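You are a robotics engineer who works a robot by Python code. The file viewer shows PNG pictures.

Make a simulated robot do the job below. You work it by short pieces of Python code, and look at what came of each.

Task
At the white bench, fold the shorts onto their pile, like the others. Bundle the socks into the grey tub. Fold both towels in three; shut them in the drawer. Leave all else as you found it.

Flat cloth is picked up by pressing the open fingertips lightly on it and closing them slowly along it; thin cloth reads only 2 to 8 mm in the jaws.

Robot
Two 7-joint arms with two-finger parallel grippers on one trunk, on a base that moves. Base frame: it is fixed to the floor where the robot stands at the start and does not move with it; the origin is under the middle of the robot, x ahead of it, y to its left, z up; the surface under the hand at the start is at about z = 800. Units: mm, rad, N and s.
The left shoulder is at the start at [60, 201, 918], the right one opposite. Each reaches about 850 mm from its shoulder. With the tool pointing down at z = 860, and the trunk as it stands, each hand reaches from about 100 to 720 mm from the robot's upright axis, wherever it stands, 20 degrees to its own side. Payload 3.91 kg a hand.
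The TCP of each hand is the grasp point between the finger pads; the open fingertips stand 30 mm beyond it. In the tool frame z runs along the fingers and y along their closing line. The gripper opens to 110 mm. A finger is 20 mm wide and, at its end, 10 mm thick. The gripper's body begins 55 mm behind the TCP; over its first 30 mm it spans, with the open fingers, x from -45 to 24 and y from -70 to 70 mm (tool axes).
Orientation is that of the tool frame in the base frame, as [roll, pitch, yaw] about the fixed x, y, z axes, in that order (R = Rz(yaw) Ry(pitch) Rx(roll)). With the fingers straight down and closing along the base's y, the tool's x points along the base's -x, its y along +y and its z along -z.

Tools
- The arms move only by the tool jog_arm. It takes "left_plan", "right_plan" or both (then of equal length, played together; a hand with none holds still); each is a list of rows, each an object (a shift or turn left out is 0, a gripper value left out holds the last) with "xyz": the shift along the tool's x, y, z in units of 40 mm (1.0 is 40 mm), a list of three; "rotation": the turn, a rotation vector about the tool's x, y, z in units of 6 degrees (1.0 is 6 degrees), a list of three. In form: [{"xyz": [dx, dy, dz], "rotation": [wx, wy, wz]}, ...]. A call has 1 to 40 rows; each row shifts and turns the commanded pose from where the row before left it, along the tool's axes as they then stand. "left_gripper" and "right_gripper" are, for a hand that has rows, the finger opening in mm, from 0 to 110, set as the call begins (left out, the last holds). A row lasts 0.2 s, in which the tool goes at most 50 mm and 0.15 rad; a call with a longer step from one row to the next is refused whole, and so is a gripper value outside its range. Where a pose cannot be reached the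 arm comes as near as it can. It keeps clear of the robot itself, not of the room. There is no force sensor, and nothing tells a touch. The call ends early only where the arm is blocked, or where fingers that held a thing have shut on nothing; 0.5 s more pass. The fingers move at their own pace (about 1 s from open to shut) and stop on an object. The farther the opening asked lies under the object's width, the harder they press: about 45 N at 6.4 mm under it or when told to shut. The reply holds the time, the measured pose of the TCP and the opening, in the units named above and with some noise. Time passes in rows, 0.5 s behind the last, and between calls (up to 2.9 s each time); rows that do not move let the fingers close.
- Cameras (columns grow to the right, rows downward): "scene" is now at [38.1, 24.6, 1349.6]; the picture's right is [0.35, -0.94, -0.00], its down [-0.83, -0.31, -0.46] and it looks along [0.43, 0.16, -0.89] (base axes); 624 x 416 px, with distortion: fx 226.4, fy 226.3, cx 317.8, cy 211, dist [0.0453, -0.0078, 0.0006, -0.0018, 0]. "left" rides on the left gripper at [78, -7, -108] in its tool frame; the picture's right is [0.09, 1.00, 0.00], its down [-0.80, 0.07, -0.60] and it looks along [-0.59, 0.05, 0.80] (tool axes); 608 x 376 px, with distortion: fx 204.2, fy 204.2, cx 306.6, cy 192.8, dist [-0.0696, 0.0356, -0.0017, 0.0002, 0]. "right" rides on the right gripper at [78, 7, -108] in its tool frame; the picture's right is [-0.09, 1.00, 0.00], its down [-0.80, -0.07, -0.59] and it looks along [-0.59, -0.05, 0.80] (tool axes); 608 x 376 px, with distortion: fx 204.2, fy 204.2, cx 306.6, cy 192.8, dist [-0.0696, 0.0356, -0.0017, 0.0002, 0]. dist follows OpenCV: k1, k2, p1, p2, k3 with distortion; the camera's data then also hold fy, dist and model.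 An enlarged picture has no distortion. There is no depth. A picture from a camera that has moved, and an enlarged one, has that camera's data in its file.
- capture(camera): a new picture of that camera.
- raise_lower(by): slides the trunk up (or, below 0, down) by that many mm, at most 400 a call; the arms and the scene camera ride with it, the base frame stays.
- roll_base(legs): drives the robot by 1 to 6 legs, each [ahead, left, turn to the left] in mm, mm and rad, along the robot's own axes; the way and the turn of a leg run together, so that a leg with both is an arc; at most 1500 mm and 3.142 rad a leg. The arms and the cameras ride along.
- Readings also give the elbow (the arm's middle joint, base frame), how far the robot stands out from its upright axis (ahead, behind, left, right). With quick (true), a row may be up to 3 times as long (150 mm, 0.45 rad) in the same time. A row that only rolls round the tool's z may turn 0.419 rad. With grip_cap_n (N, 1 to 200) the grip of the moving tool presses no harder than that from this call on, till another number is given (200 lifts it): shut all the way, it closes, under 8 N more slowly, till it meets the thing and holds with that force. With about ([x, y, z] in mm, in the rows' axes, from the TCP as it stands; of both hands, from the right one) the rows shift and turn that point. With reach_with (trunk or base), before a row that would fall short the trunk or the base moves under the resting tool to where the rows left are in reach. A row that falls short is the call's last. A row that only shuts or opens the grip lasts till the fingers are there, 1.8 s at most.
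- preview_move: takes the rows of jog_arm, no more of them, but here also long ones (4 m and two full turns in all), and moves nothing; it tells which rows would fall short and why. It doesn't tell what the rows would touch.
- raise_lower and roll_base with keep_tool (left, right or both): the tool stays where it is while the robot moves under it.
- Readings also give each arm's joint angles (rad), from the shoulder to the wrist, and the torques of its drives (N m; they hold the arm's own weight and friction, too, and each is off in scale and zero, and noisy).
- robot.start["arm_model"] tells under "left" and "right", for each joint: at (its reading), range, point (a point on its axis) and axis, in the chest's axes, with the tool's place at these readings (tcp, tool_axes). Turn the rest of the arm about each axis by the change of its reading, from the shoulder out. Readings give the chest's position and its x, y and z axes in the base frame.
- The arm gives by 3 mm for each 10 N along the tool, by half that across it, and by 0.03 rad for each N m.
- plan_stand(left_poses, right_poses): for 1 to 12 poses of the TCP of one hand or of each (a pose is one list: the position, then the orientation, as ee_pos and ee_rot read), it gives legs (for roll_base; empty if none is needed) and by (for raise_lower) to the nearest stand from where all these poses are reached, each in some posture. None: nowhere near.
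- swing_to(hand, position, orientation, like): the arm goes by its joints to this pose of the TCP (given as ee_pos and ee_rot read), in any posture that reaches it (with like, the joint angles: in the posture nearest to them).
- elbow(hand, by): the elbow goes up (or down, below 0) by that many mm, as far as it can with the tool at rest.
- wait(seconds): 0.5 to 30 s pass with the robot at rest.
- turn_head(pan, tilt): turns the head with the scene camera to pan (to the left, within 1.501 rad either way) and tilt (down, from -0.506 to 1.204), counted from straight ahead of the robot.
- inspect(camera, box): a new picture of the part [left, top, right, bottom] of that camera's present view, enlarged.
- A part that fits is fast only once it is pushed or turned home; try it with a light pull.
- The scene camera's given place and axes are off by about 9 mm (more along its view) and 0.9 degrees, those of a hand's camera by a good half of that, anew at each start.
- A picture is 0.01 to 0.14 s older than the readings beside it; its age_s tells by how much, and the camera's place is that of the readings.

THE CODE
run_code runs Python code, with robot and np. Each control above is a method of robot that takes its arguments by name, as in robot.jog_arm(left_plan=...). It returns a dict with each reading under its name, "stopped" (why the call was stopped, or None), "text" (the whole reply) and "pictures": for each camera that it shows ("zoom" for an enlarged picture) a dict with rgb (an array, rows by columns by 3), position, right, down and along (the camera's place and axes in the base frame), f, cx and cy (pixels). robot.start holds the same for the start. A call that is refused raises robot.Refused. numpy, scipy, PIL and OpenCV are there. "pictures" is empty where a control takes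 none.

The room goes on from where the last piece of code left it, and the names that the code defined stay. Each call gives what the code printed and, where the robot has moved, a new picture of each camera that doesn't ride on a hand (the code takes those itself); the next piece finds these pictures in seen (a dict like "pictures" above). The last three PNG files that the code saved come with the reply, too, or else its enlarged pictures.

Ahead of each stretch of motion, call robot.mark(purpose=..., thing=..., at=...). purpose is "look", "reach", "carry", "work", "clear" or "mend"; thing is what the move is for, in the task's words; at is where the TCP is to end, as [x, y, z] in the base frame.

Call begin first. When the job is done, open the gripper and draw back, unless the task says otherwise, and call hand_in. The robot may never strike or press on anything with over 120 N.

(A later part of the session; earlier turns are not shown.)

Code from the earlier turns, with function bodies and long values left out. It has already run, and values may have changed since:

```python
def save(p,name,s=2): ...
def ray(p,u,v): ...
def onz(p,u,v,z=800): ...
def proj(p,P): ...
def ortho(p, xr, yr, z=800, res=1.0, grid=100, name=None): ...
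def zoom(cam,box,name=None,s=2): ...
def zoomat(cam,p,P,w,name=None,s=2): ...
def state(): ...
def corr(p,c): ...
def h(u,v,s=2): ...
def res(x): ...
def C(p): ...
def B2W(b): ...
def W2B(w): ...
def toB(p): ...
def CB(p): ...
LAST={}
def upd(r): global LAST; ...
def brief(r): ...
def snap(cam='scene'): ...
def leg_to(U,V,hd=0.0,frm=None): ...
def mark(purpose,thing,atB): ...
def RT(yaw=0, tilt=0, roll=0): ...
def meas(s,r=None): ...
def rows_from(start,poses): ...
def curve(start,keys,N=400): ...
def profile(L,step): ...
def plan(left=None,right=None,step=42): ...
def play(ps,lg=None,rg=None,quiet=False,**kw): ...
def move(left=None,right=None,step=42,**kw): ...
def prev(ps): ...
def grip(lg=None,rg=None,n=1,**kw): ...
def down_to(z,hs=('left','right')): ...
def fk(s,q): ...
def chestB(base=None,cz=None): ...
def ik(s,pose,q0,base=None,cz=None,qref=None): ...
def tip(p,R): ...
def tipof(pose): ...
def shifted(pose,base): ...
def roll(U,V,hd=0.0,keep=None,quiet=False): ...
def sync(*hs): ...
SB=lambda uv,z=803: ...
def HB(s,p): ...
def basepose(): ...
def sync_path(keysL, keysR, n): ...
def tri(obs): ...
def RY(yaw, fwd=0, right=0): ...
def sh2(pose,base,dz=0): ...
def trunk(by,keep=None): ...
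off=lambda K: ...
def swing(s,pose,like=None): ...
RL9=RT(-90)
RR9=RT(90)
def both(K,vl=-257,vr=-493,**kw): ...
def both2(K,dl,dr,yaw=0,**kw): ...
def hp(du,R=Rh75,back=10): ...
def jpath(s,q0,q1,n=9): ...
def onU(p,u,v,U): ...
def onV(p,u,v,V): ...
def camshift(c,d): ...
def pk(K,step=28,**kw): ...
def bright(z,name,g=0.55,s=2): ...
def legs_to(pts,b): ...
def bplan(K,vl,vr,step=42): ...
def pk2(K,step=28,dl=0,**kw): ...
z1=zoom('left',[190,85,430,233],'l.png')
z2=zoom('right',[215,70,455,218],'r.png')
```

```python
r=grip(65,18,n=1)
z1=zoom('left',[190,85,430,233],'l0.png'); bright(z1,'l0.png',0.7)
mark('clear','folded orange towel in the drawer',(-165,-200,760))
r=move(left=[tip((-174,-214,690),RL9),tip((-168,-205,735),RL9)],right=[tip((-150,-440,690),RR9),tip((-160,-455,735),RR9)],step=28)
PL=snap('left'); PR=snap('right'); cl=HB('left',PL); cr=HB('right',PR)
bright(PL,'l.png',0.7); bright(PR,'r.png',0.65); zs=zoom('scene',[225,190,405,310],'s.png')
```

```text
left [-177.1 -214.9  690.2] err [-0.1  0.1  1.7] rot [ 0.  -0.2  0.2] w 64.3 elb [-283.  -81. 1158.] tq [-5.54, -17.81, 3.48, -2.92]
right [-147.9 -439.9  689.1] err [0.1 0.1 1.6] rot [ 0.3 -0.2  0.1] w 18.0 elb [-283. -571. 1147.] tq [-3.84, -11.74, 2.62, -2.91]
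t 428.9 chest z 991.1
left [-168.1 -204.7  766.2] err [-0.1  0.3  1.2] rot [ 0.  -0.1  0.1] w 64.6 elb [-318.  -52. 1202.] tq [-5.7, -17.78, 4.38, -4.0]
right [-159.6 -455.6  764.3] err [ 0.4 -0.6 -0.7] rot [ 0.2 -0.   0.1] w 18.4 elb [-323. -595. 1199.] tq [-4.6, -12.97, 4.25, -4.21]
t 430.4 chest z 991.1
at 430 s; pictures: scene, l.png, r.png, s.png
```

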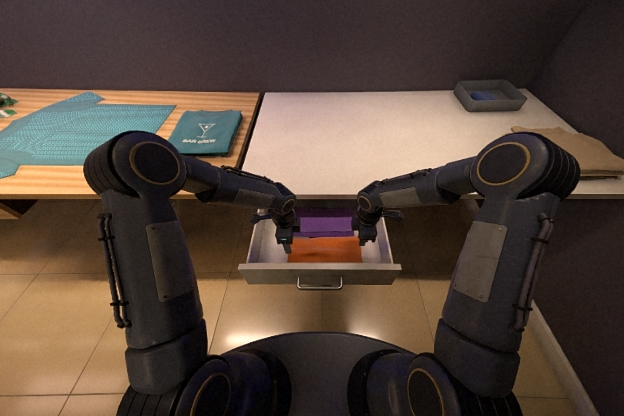

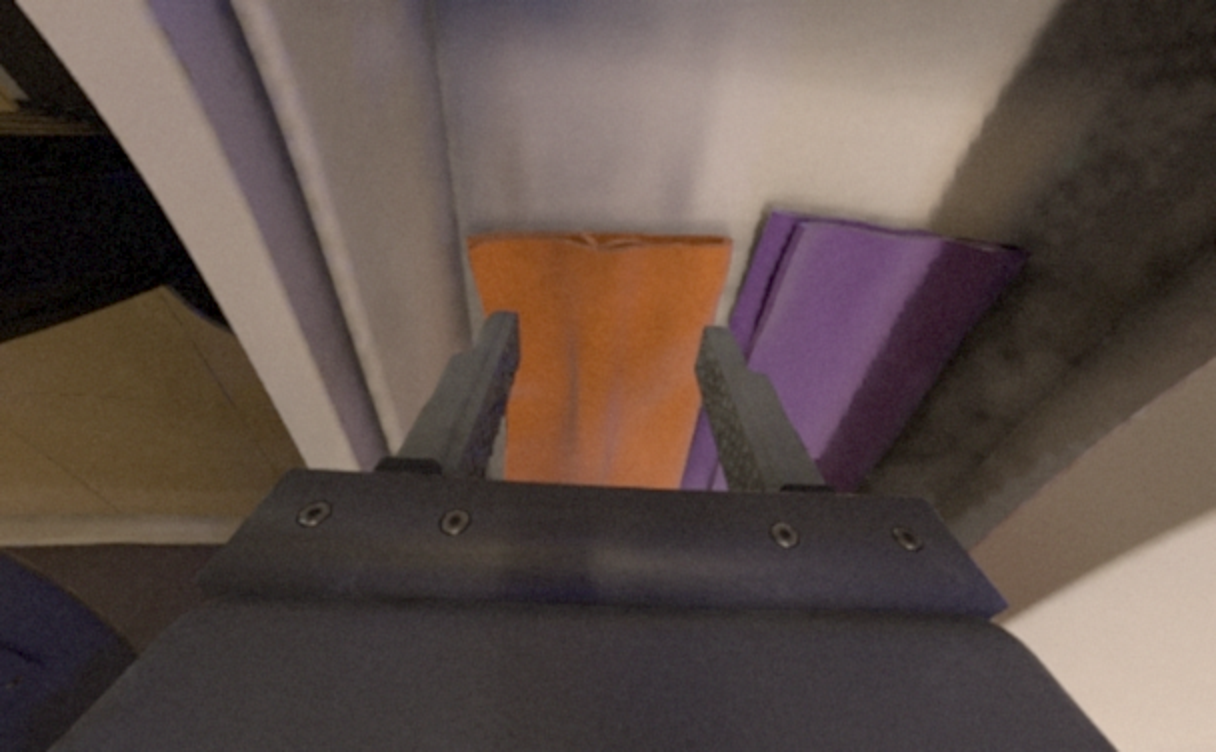

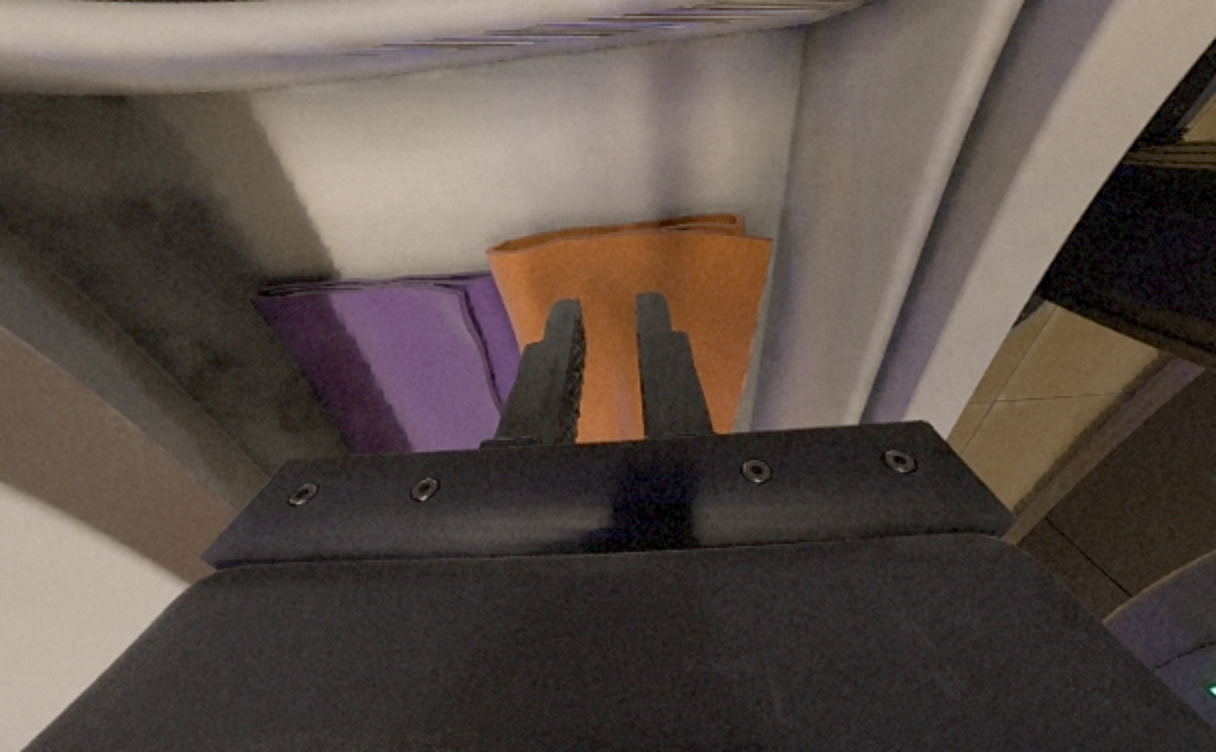

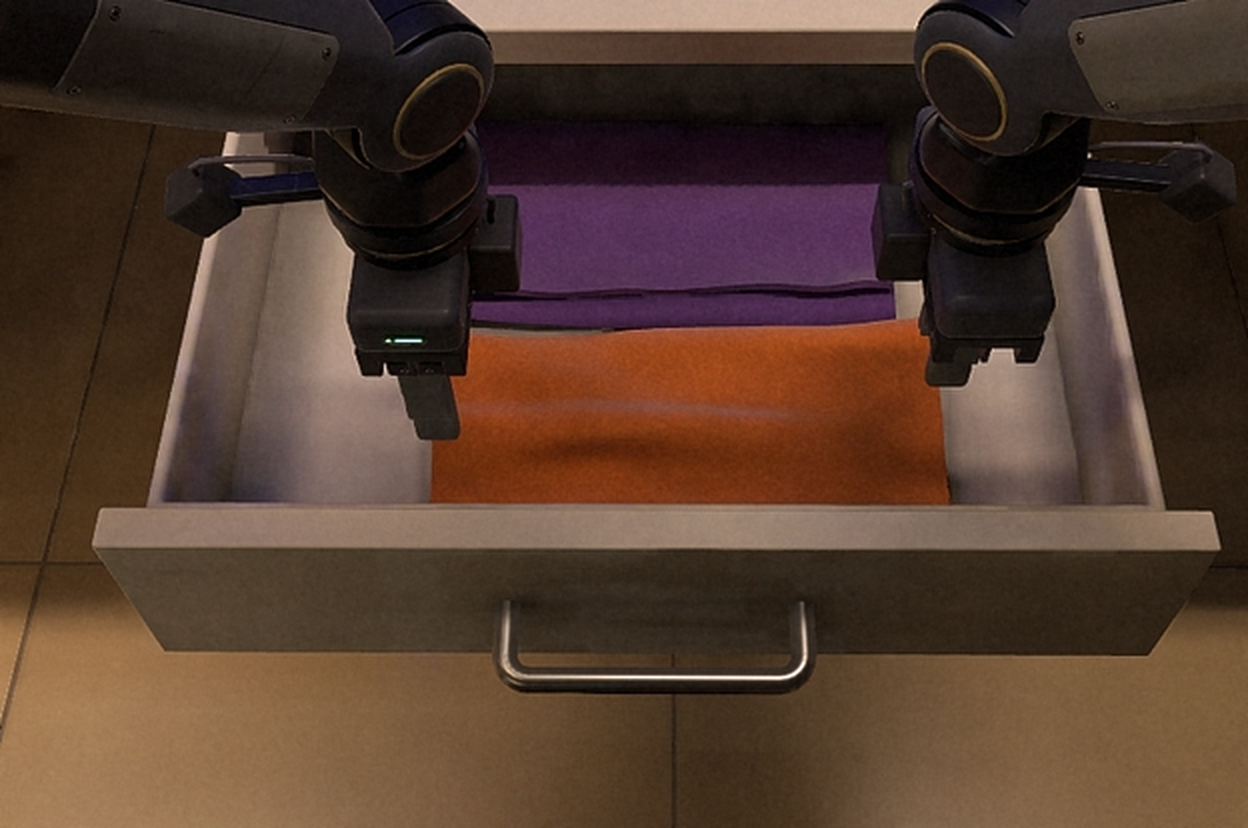

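```python
z1=zoom('left',[200,100,410,248],'l.png'); bright(z1,'l.png',0.8); c1=HB('left',z1)
z2=zoom('right',[225,90,405,230],'r.png'); bright(z2,'r.png',0.7); c2=HB('right',z2)
z3=zoom('scene',[280,222,370,272],'s.png'); bright(z3,'s.png',0.8); c3=CB(z3)
print('L',[onz(cl,*h(*uv),660).round(0) for uv in [(470,243),(732,240),(504,478),(682,480)]])
print('R',[onz(cr,*h(*uv),660).round(0) for uv in [(487,252),(742,220),(773,240),(735,425)]])
```

```text
L [array([-241., -198.,  660.]), array([-110., -186.,  660.]), array([-237., -376.,  660.]), array([-102., -366.,  660.])]
R [array([ -96., -461.,  660.]), array([-225., -465.,  660.]), array([-241., -454.,  660.]), array([-232., -329.,  660.])]
at 430 s; pictures: l.png, r.png, s.png
```

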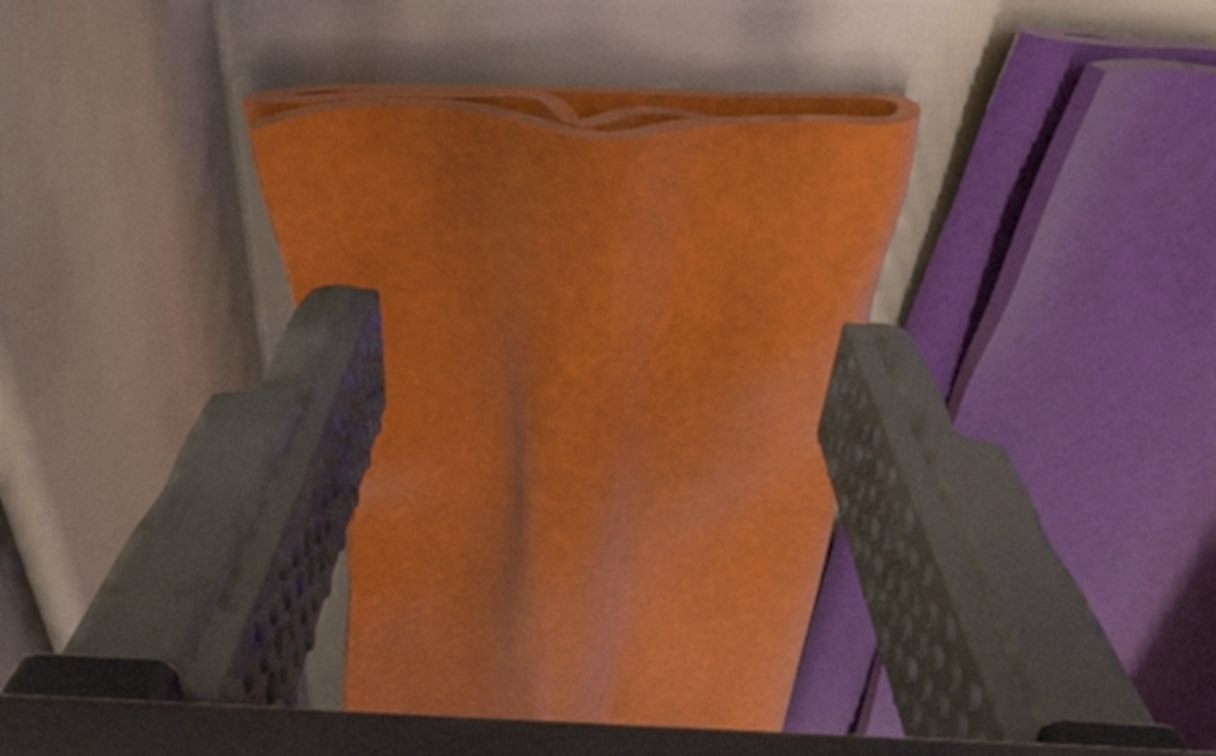

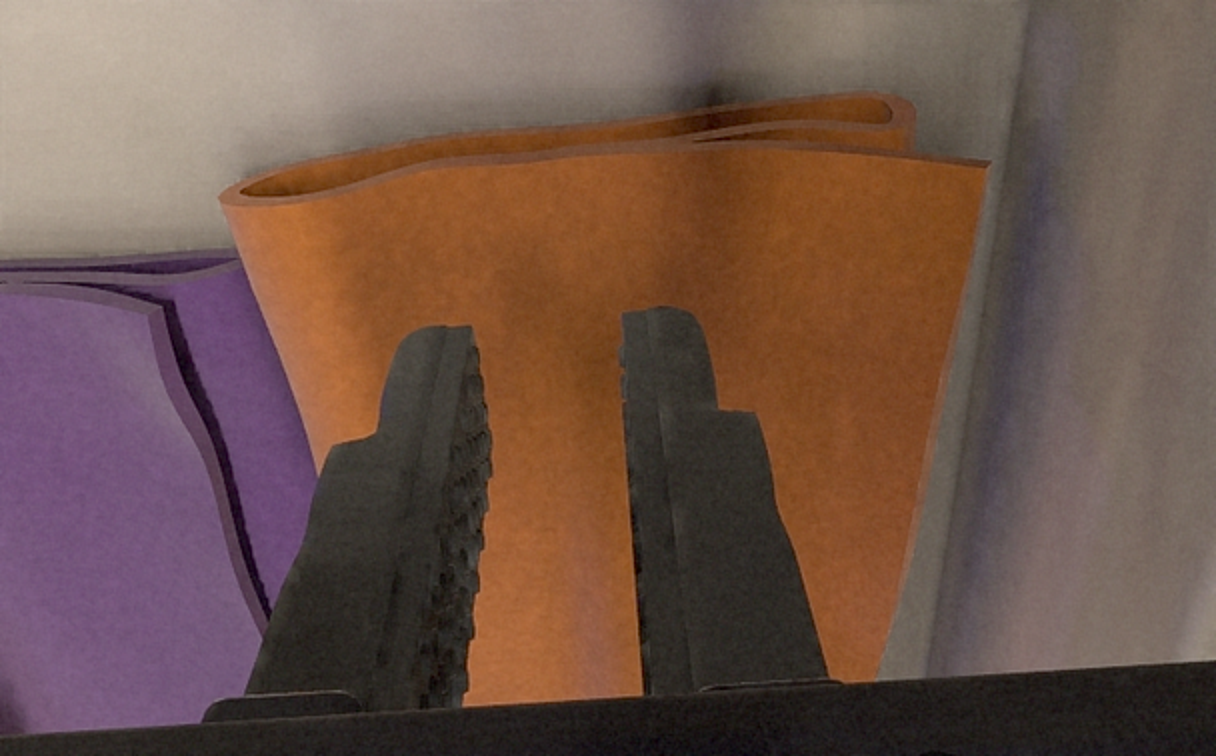

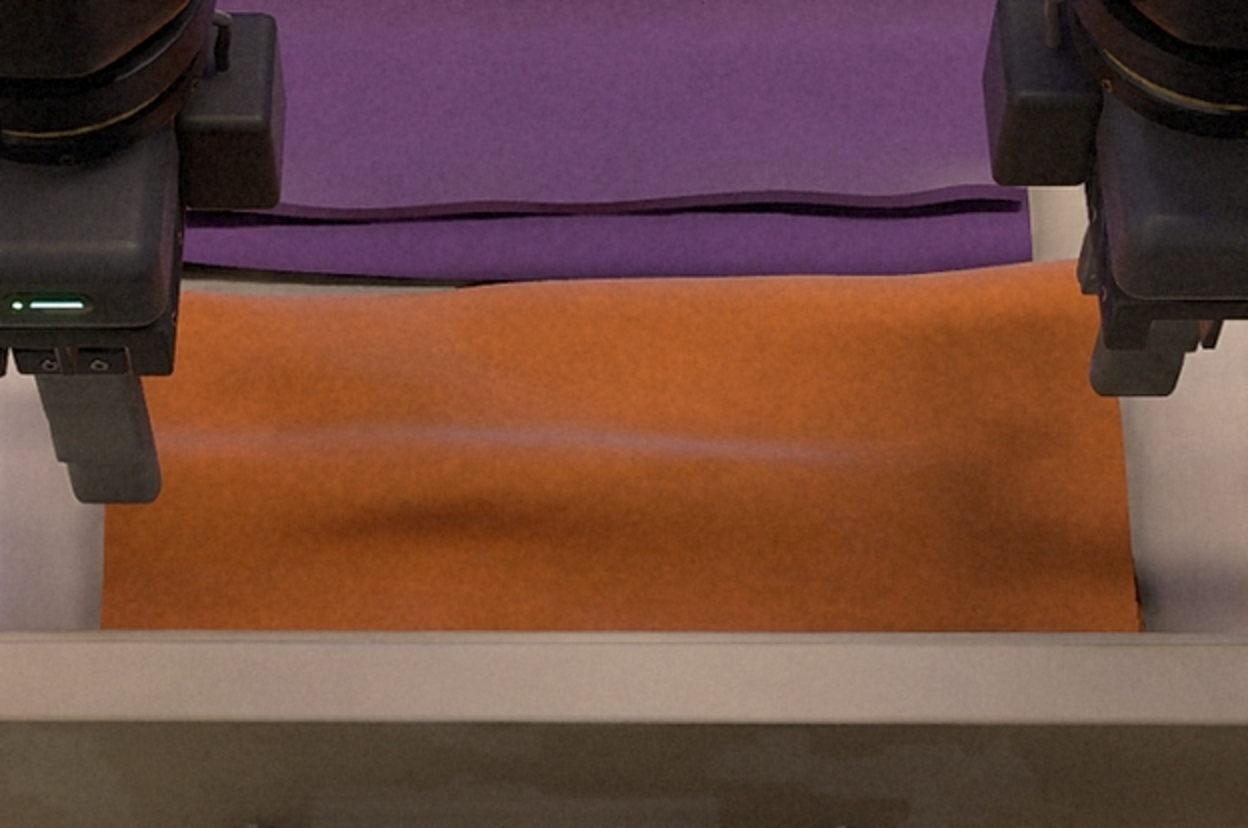

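```python
mark('work','folded orange towel: smooth the ridge',(-169,-272,688))
r=move(left=[tip((-169,-245,712),RL9),tip((-169,-272,685),RL9),tip((-169,-272,657.5),RL9)],
       right=[tip((-160,-475,775),RR9),tip((-160,-505,815),RR9),tip((-160,-535,850),RR9)],step=24,lg=56)
r=grip(78,None,n=1)
z1=zoom('left',[180,50,440,250],'l.png'); bright(z1,'l.png',0.8)
z3=zoom('scene',[280,222,370,272],'s.png'); bright(z3,'s.png',0.8)
```

```text
left [-168.9 -272.5  689.6] err [ 0.1 -0.5  2.1] rot [ 0.  -0.1  0.2] w 55.8 elb [-276. -116. 1145.] tq [-5.54, -18.25, 3.52, -2.59]
right [-160.5 -536.4  879.4] err [-0.5 -1.4 -0.6] rot [ 0.2 -0.  -0. ] w 18.4 elb [-406. -641. 1252.] tq [-4.51, -11.24, 4.15, -5.57]
t 432.9 chest z 990.7
left [-168.8 -272.   688.6] err [ 0.2 -0.   1.1] rot [-0.   0.   0.2] w 77.5 elb [-275. -116. 1144.] tq [-5.52, -18.01, 4.1, -2.65]
t 433.7 chest z 990.7
at 434 s; pictures: scene, l.png, s.png
```

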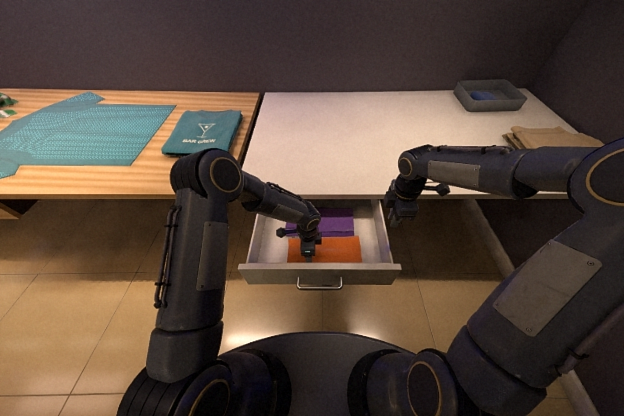

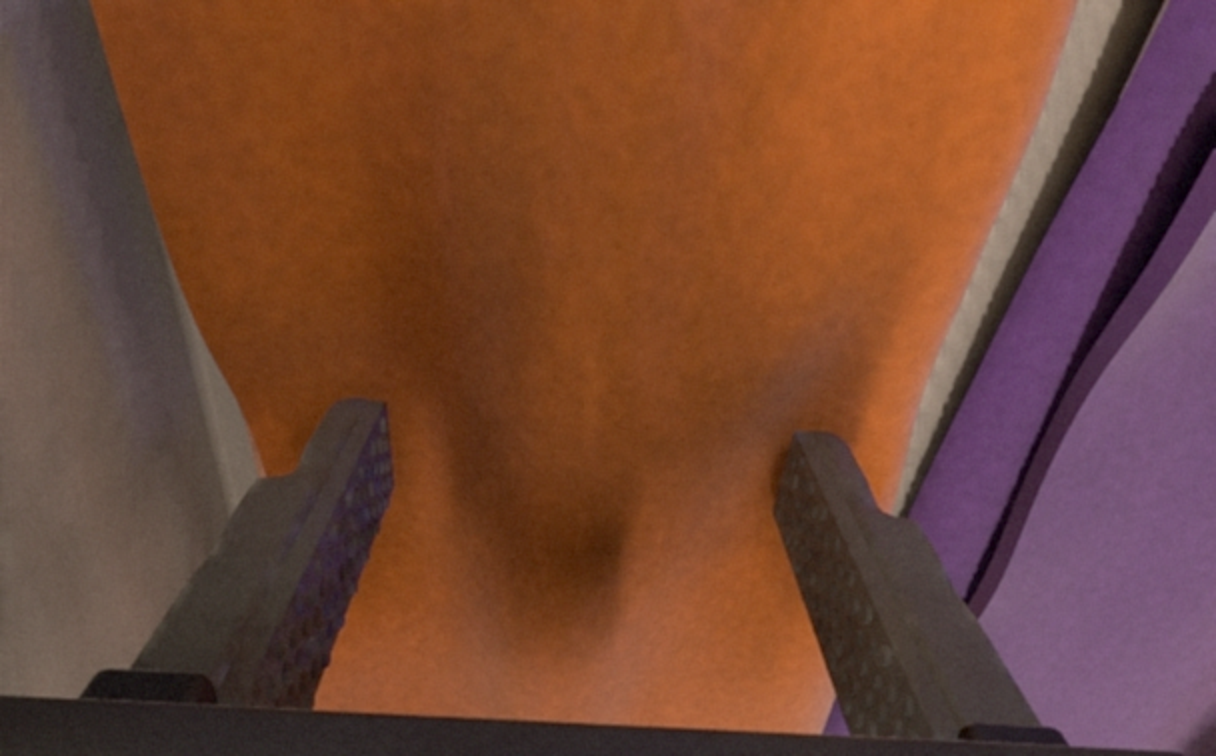

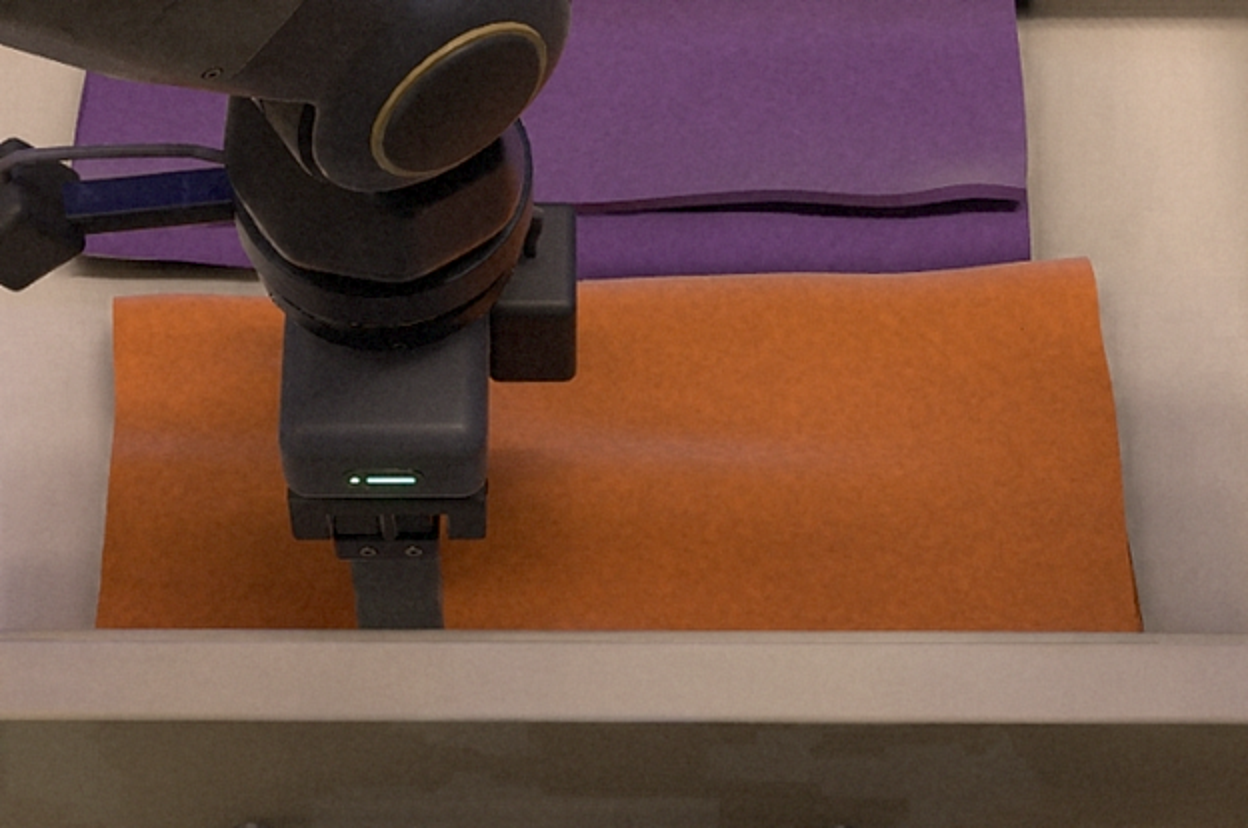

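```python
mark('reach','drawer front, to shut it',(-303,-290,768))
r=move(left=[tip((-169,-270,700),RL9),tip((-180,-262,790),RL9)],step=34)
PL=snap('left'); bright(PL,'l.png',0.75); cl=HB('left',PL)
PR=snap('right'); bright(PR,'r.png',0.7); cr=HB('right',PR)
zs=zoom('scene',[225,190,405,310],'s.png'); cz=CB(zs)
```

```text
left [-178.9 -261.7  820.5] err [1.1 0.3 0.5] rot [-0.   0.   0.2] w 77.5 elb [-334.  -75. 1224.] tq [-5.36, -17.36, 4.83, -5.4]
t 435.9 chest z 990.7
at 436 s; pictures: scene, l.png, r.png, s.png
```

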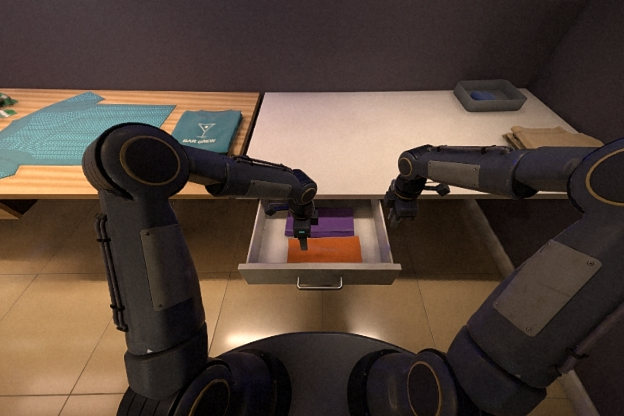

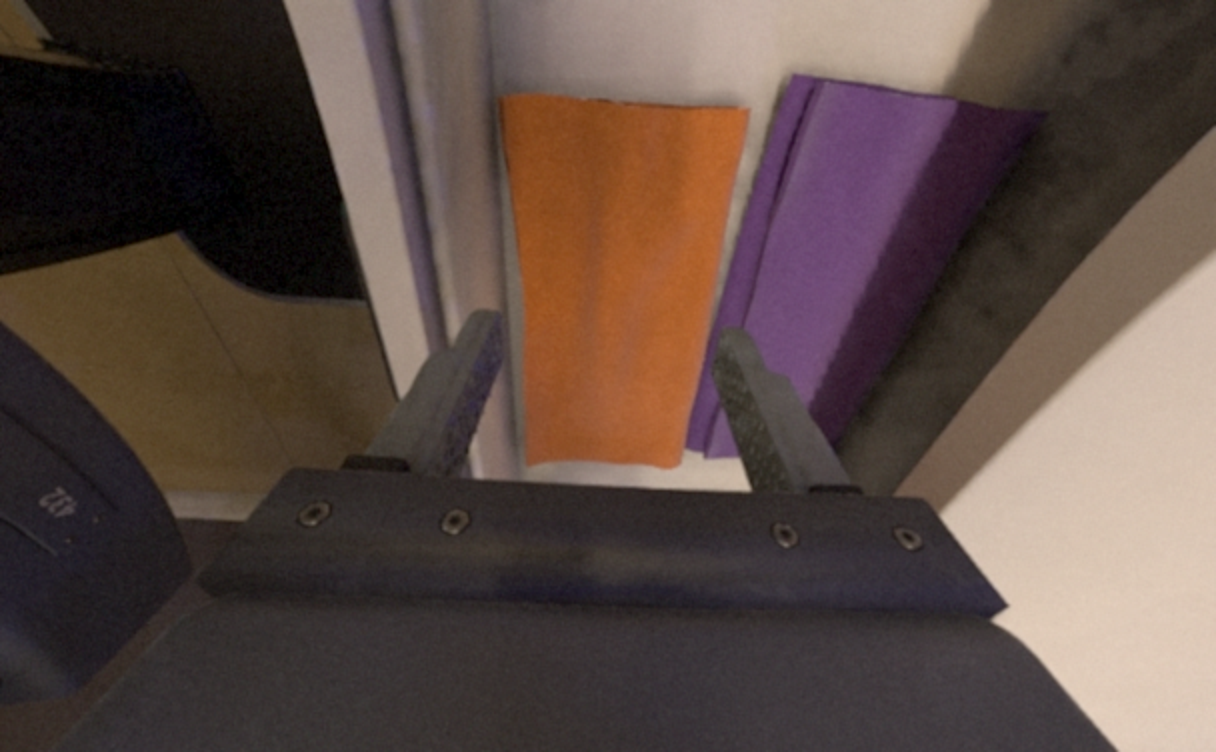

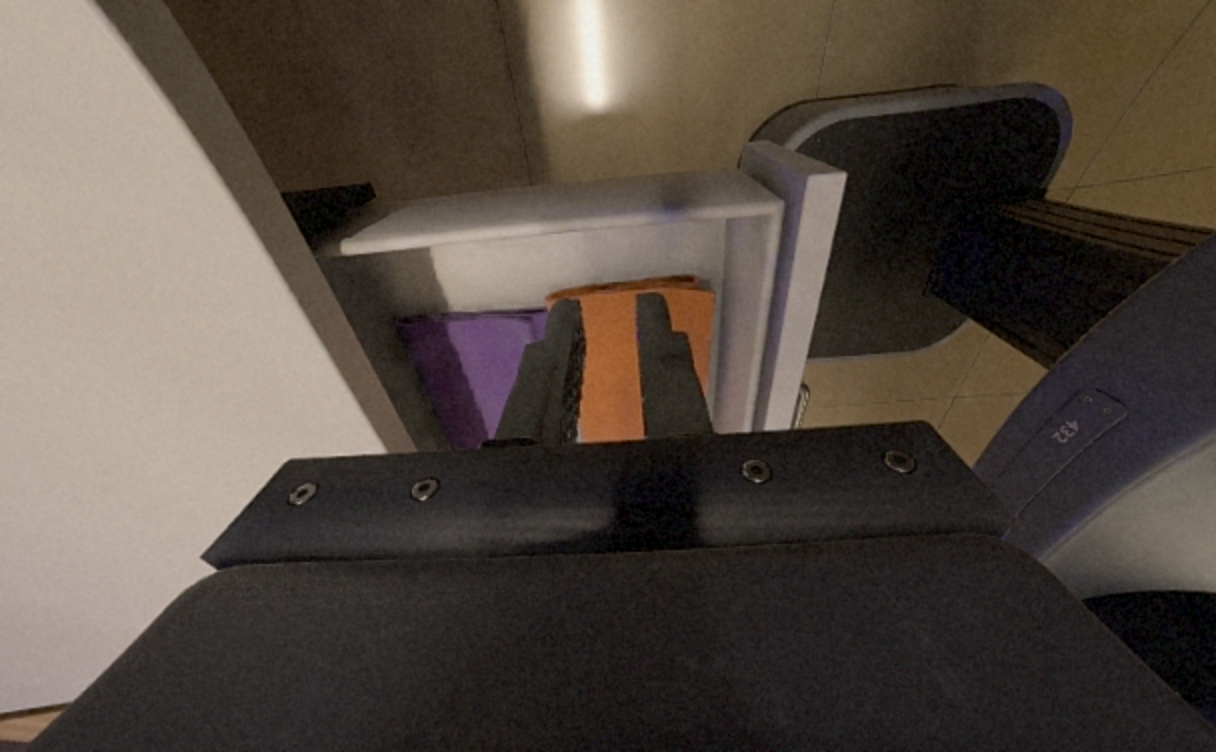

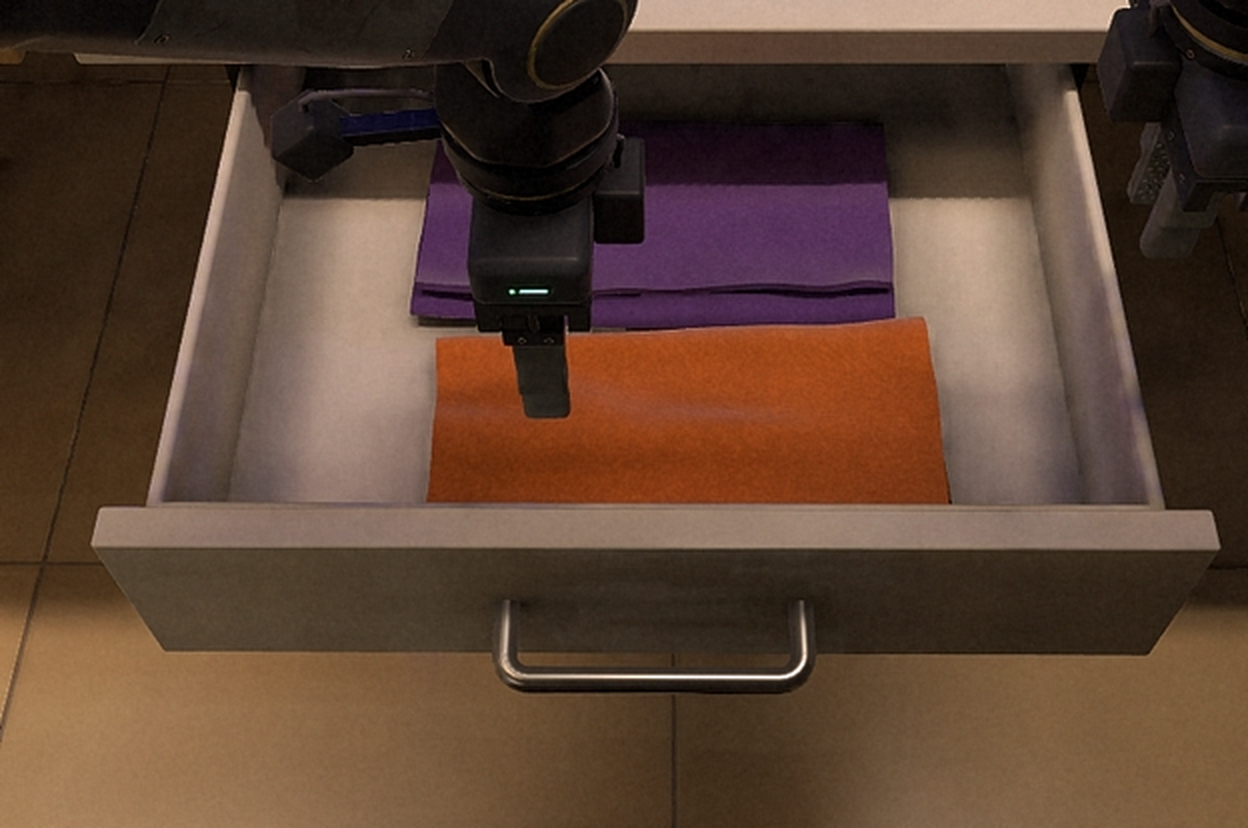

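```python
print('front outer top',[onz(cl,*h(*uv),764).round(0) for uv in [(287,5),(345,220),(395,400)]],[onz(cr,*h(*uv),764).round(0) for uv in [(846,175),(795,420)]], onz(cz,*h(660,549),764).round(0))
print('tri corner',tri([(cr,h(846,175)),(cz,h(1220,550))]))
def lp(K): return [tip((u,v,z),RY(-90,l)) for u,v,z,l in K]
KA=[(-250,-275,798,0),(-303,-285,788,1),(-305,-290,738,4)]
KB=[(-285,-290,738,5),(-190,-290,738,12),(-100,-290,736,30),(-20,-290,733,48)]
prev(plan(left=lp(KA+KB+[(8,-290,733,50)]),step=45))
q=np.array(LAST['left_joint angles'])
for p in lp(KA+KB):
    q,e,pts=ik('left',p,q); print(np.round(q,2),round(float(e),2),pts[3].round(0),pts[5].round(0))
```

```text
front outer top [array([-279., -176.,  764.]), array([-282., -234.,  764.]), array([-283., -320.,  764.])] [array([-278., -559.,  764.]), array([-280., -399.,  764.])] [-278. -313.  764.]
tri corner (array([-278.4, -560. ,  764.6]), [0.5, 0.5])
every row is in reach
[-0.28  0.72  0.25  1.95 -0.69  0.8  -0.52] 0.12 [-360.  -81. 1251.] [-250. -275. 1033.]
[-0.4   0.7   0.23  2.11 -0.75  0.68 -0.33] 0.05 [-375.  -98. 1264.] [-307. -285. 1023.]
[-0.51  0.83  0.07  2.14 -0.94  0.48 -0.11] 0.19 [-357. -146. 1247.] [-321. -290.  973.]
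[-0.49  0.84  0.07  2.1  -0.94  0.5  -0.15] 0.0 [-352. -143. 1243.] [-305. -290.  972.]
[-0.42  0.91  0.03  1.89 -0.99  0.52 -0.25] 0.15 [-332. -140. 1225.] [-239. -290.  968.]
[-0.73  1.06 -0.42  1.8  -1.45  0.18  0.33] 0.07 [-355. -236. 1214.] [-217. -290.  940.]
[-0.53  1.17 -0.25  1.69 -2.31  0.52  1.04] 0.0 [-307. -211. 1171.] [-195. -290.  890.]
at 436 s; pictures: scene
```

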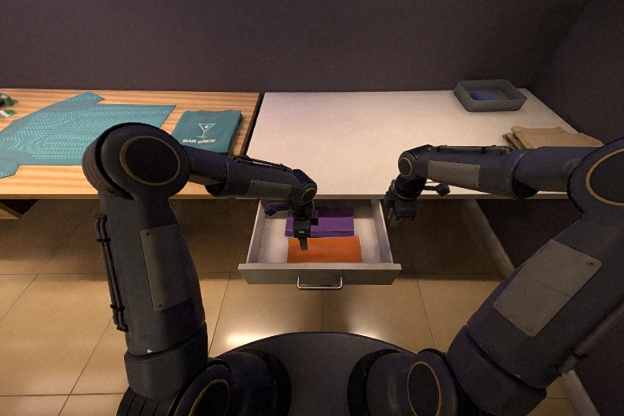

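```python
r=move(left=lp(KA),step=30,lg=0)
if not r['stopped']:
    mark('work','drawer: push it shut',(-15,-290,752))
    r=move(left=lp(KB),step=26)
P=snap('scene'); zs=zoom('scene',[225,160,405,280],'s.png')
PL=snap('left'); bright(PL,'l.png',0.7); cl=HB('left',PL)
PR=snap('right'); bright(PR,'r.png',0.7); cr=HB('right',PR)
```

```text
STOPPED stopped in row 8 (left hand): the arm was blocked; the commanded pose is now the measured one
time: 437.9
left_ee_pos: [121.9, 174.8, 794.2]
left_ee_rot: [3.091, -0.007, 1.365]
left_width: 47.6
left_joint angles: [-0.464, 0.754, 0.145, 2.131, -0.838, 0.588, -0.216]
left_joint torques: [-4.3, -13.98, 3.12, -3.55, -0.02, -0.37, 0.19]
left_elbow: [94.0, 351.0, 1258.0]
right_ee_pos: [211.5, -98.0, 879.6]
right_ee_rot: [3.142, 0.004, -1.782]
right_width: 18.4
right_joint angles: [0.187, 0.543, 0.284, 1.717, -0.593, 1.007, -1.162]
right_joint torques: [-3.55, -11.14, 4.14, -5.86, 0.12, 0.06, -0.06]
right_elbow: [-50.0, -150.0, 1252.0]
left joints allow a turn about the tool's z of: [3.142, -
left [-305.6 -287.6  794.2] err [ 1.5  2.4 26.3] rot [0.4 1.1 0.3] w 47.6 elb [-370. -121. 1258.] tq [-4.3, -13.98, 3.12, -3.55]
t 437.9 chest z 990.7
at 438 s; pictures: scene, s.png, l.png, r.png
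```

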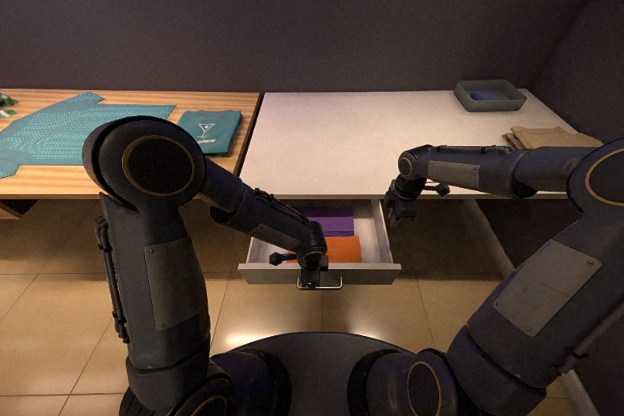

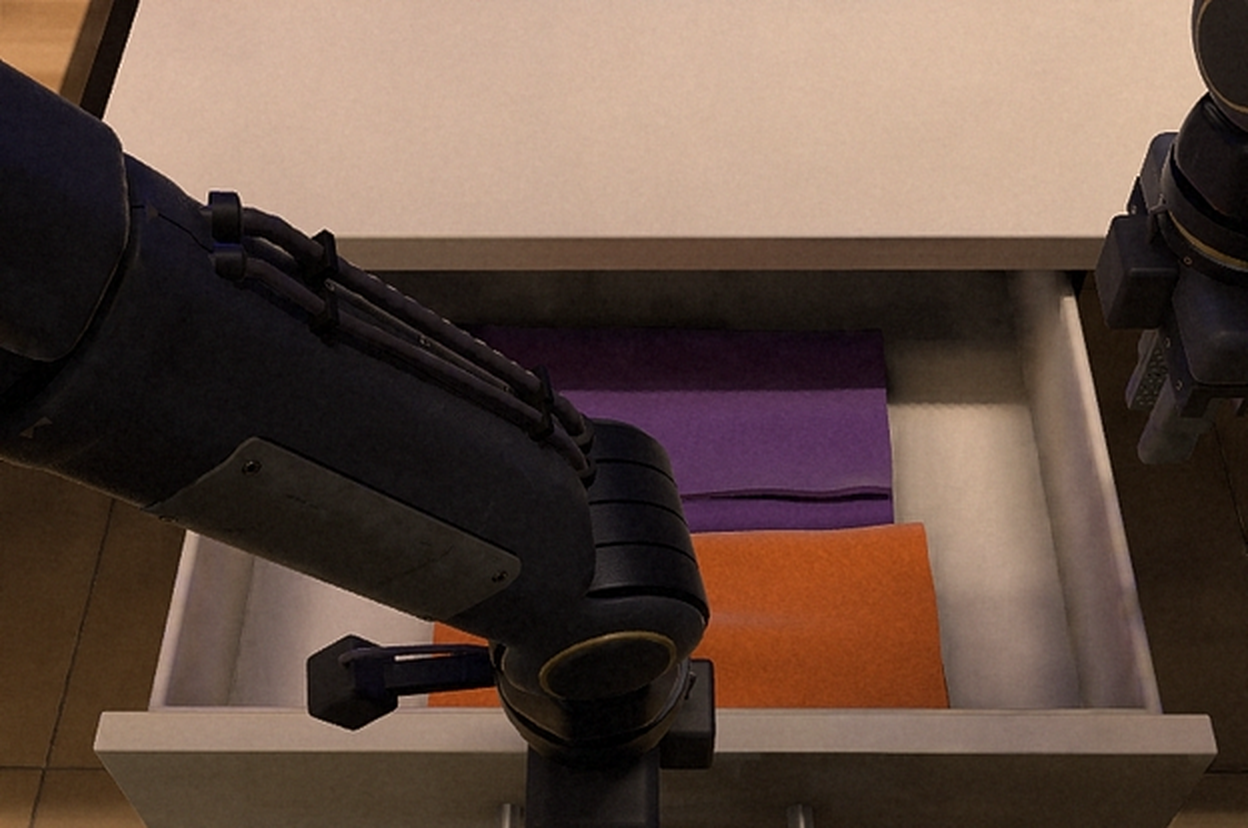

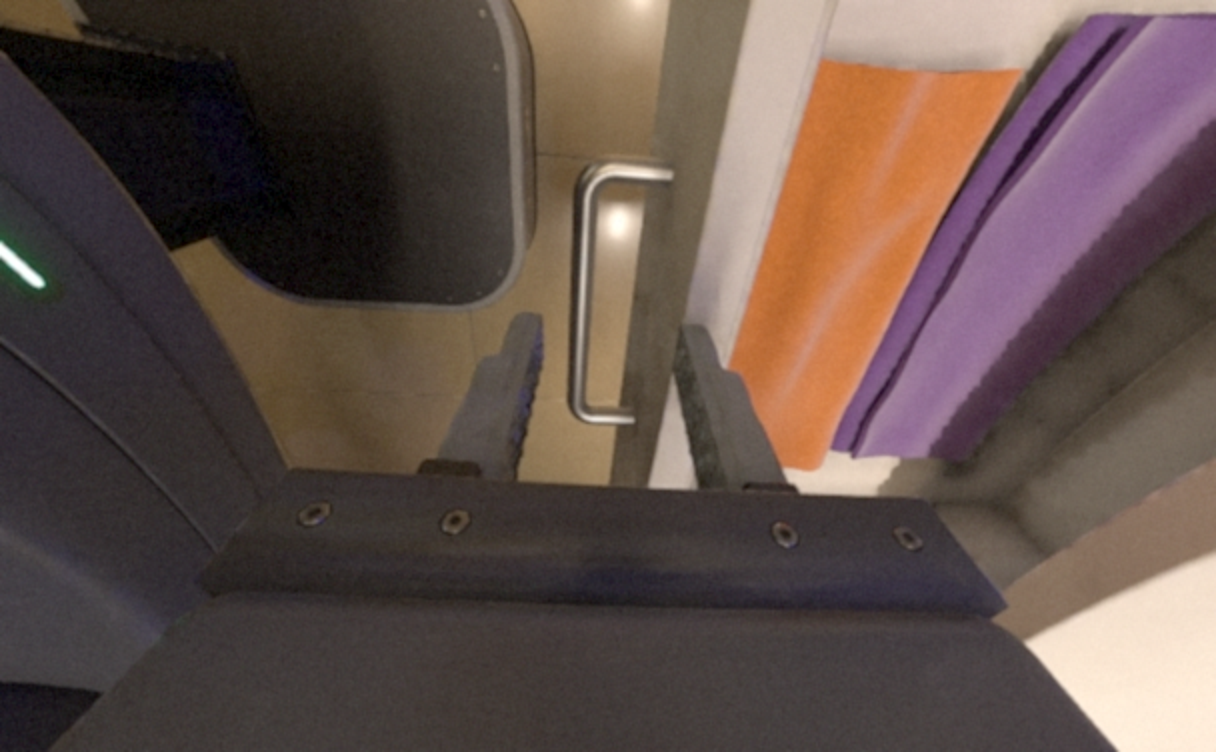

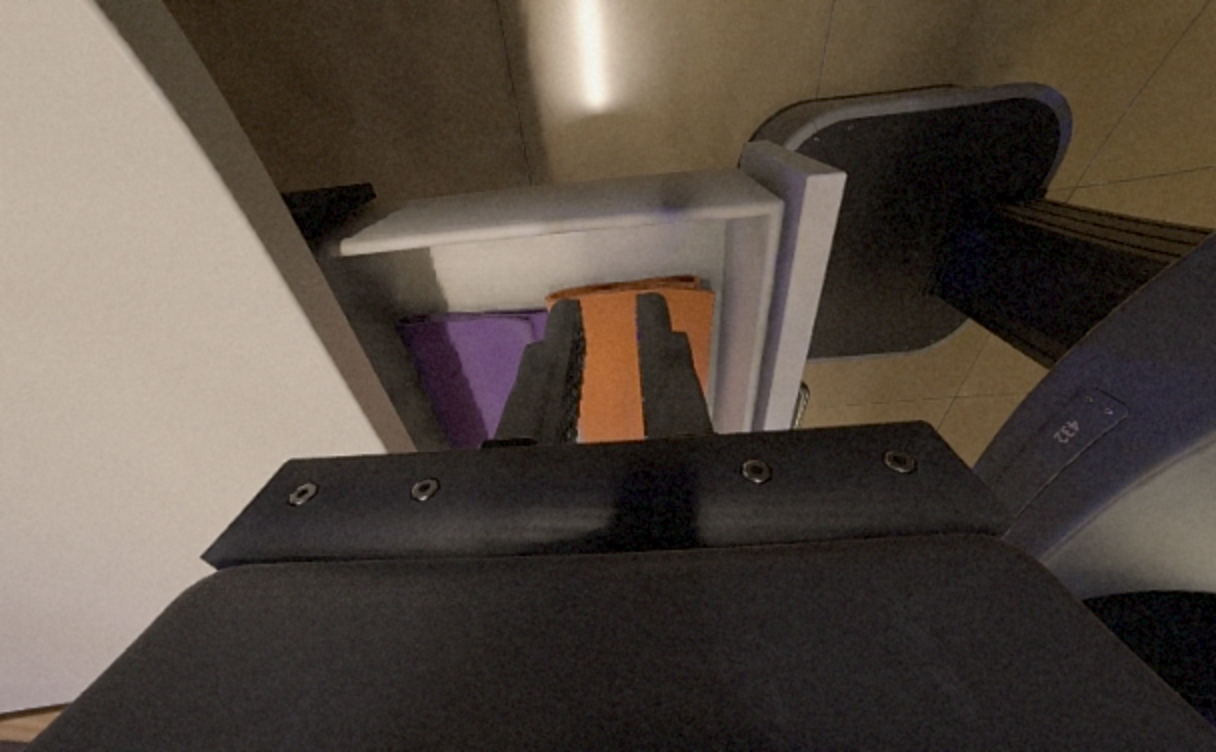

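```python
sync()
mark('mend','drawer front: fingertip landed on its top edge',(-305,-289,806))
r=move(left=lp([(-305,-289,776,3)]),step=14)
r=grip(0,None,n=1,grip_cap_n=200)
print(r['left_width'])
```

```text
left [-306.4 -289.3  806.4] err [ 0.2 -0.3  0.4] rot [-0.1  0.2 -0.3] w 47.6 elb [-376. -112. 1263.] tq [-4.28, -13.37, 3.7, -4.18]
t 438.6 chest z 990.7
left [-306.7 -289.   806.3] err [-0.2 -0.   0.3] rot [ 0.   0.1 -0.3] w 0.0 elb [-376. -112. 1263.] tq [-4.62, -14.05, 3.42, -3.73]
t 439.8 chest z 990.7
0.0
at 440 s; pictures: scene
```

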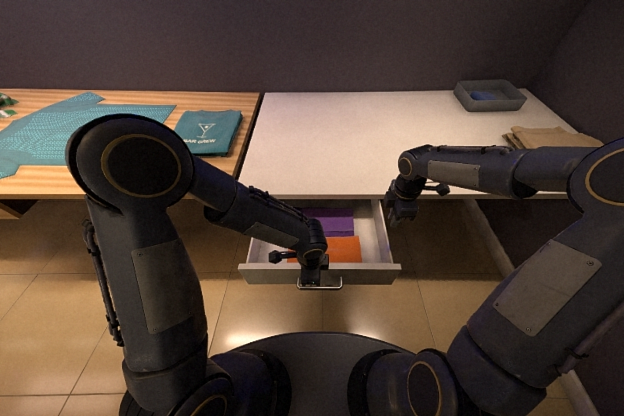

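```python
mark('work','drawer: push it shut',(-42,-290,753))
r=move(left=lp([(-305,-290,745,4),(-292,-290,738,5)]),step=18)
if not r['stopped']:
    r=move(left=lp([(-272,-290,738,6),(-190,-290,738,12),(-100,-290,736,30),(-20,-290,733,48)]),step=22)
P=snap('scene'); zs=zoom('scene',[225,160,405,280],'s.png')
PL=snap('left'); bright(PL,'l.png',0.7); cl=HB('left',PL)
PR=snap('right'); bright(PR,'r.png',0.7); cr=HB('right',PR)
```

```text
left [-294.2 -290.2  768.2] err [ 0.4 -0.2  0.3] rot [ 0.1 -0.1 -0.2] w 0.0 elb [-358. -146. 1246.] tq [-4.66, -14.46, 2.79, -3.05]
t 441.3 chest z 990.7
left [ -46.1 -291.7  753.3] err [-3.8 -1.7  0.2] rot [-0.2  0.5 -0.3] w 0.0 elb [-310. -209. 1173.] tq [-4.3, -21.65, -2.24, -8.0]
t 444.7 chest z 989.9
at 445 s; pictures: scene, s.png, l.png, r.png
```

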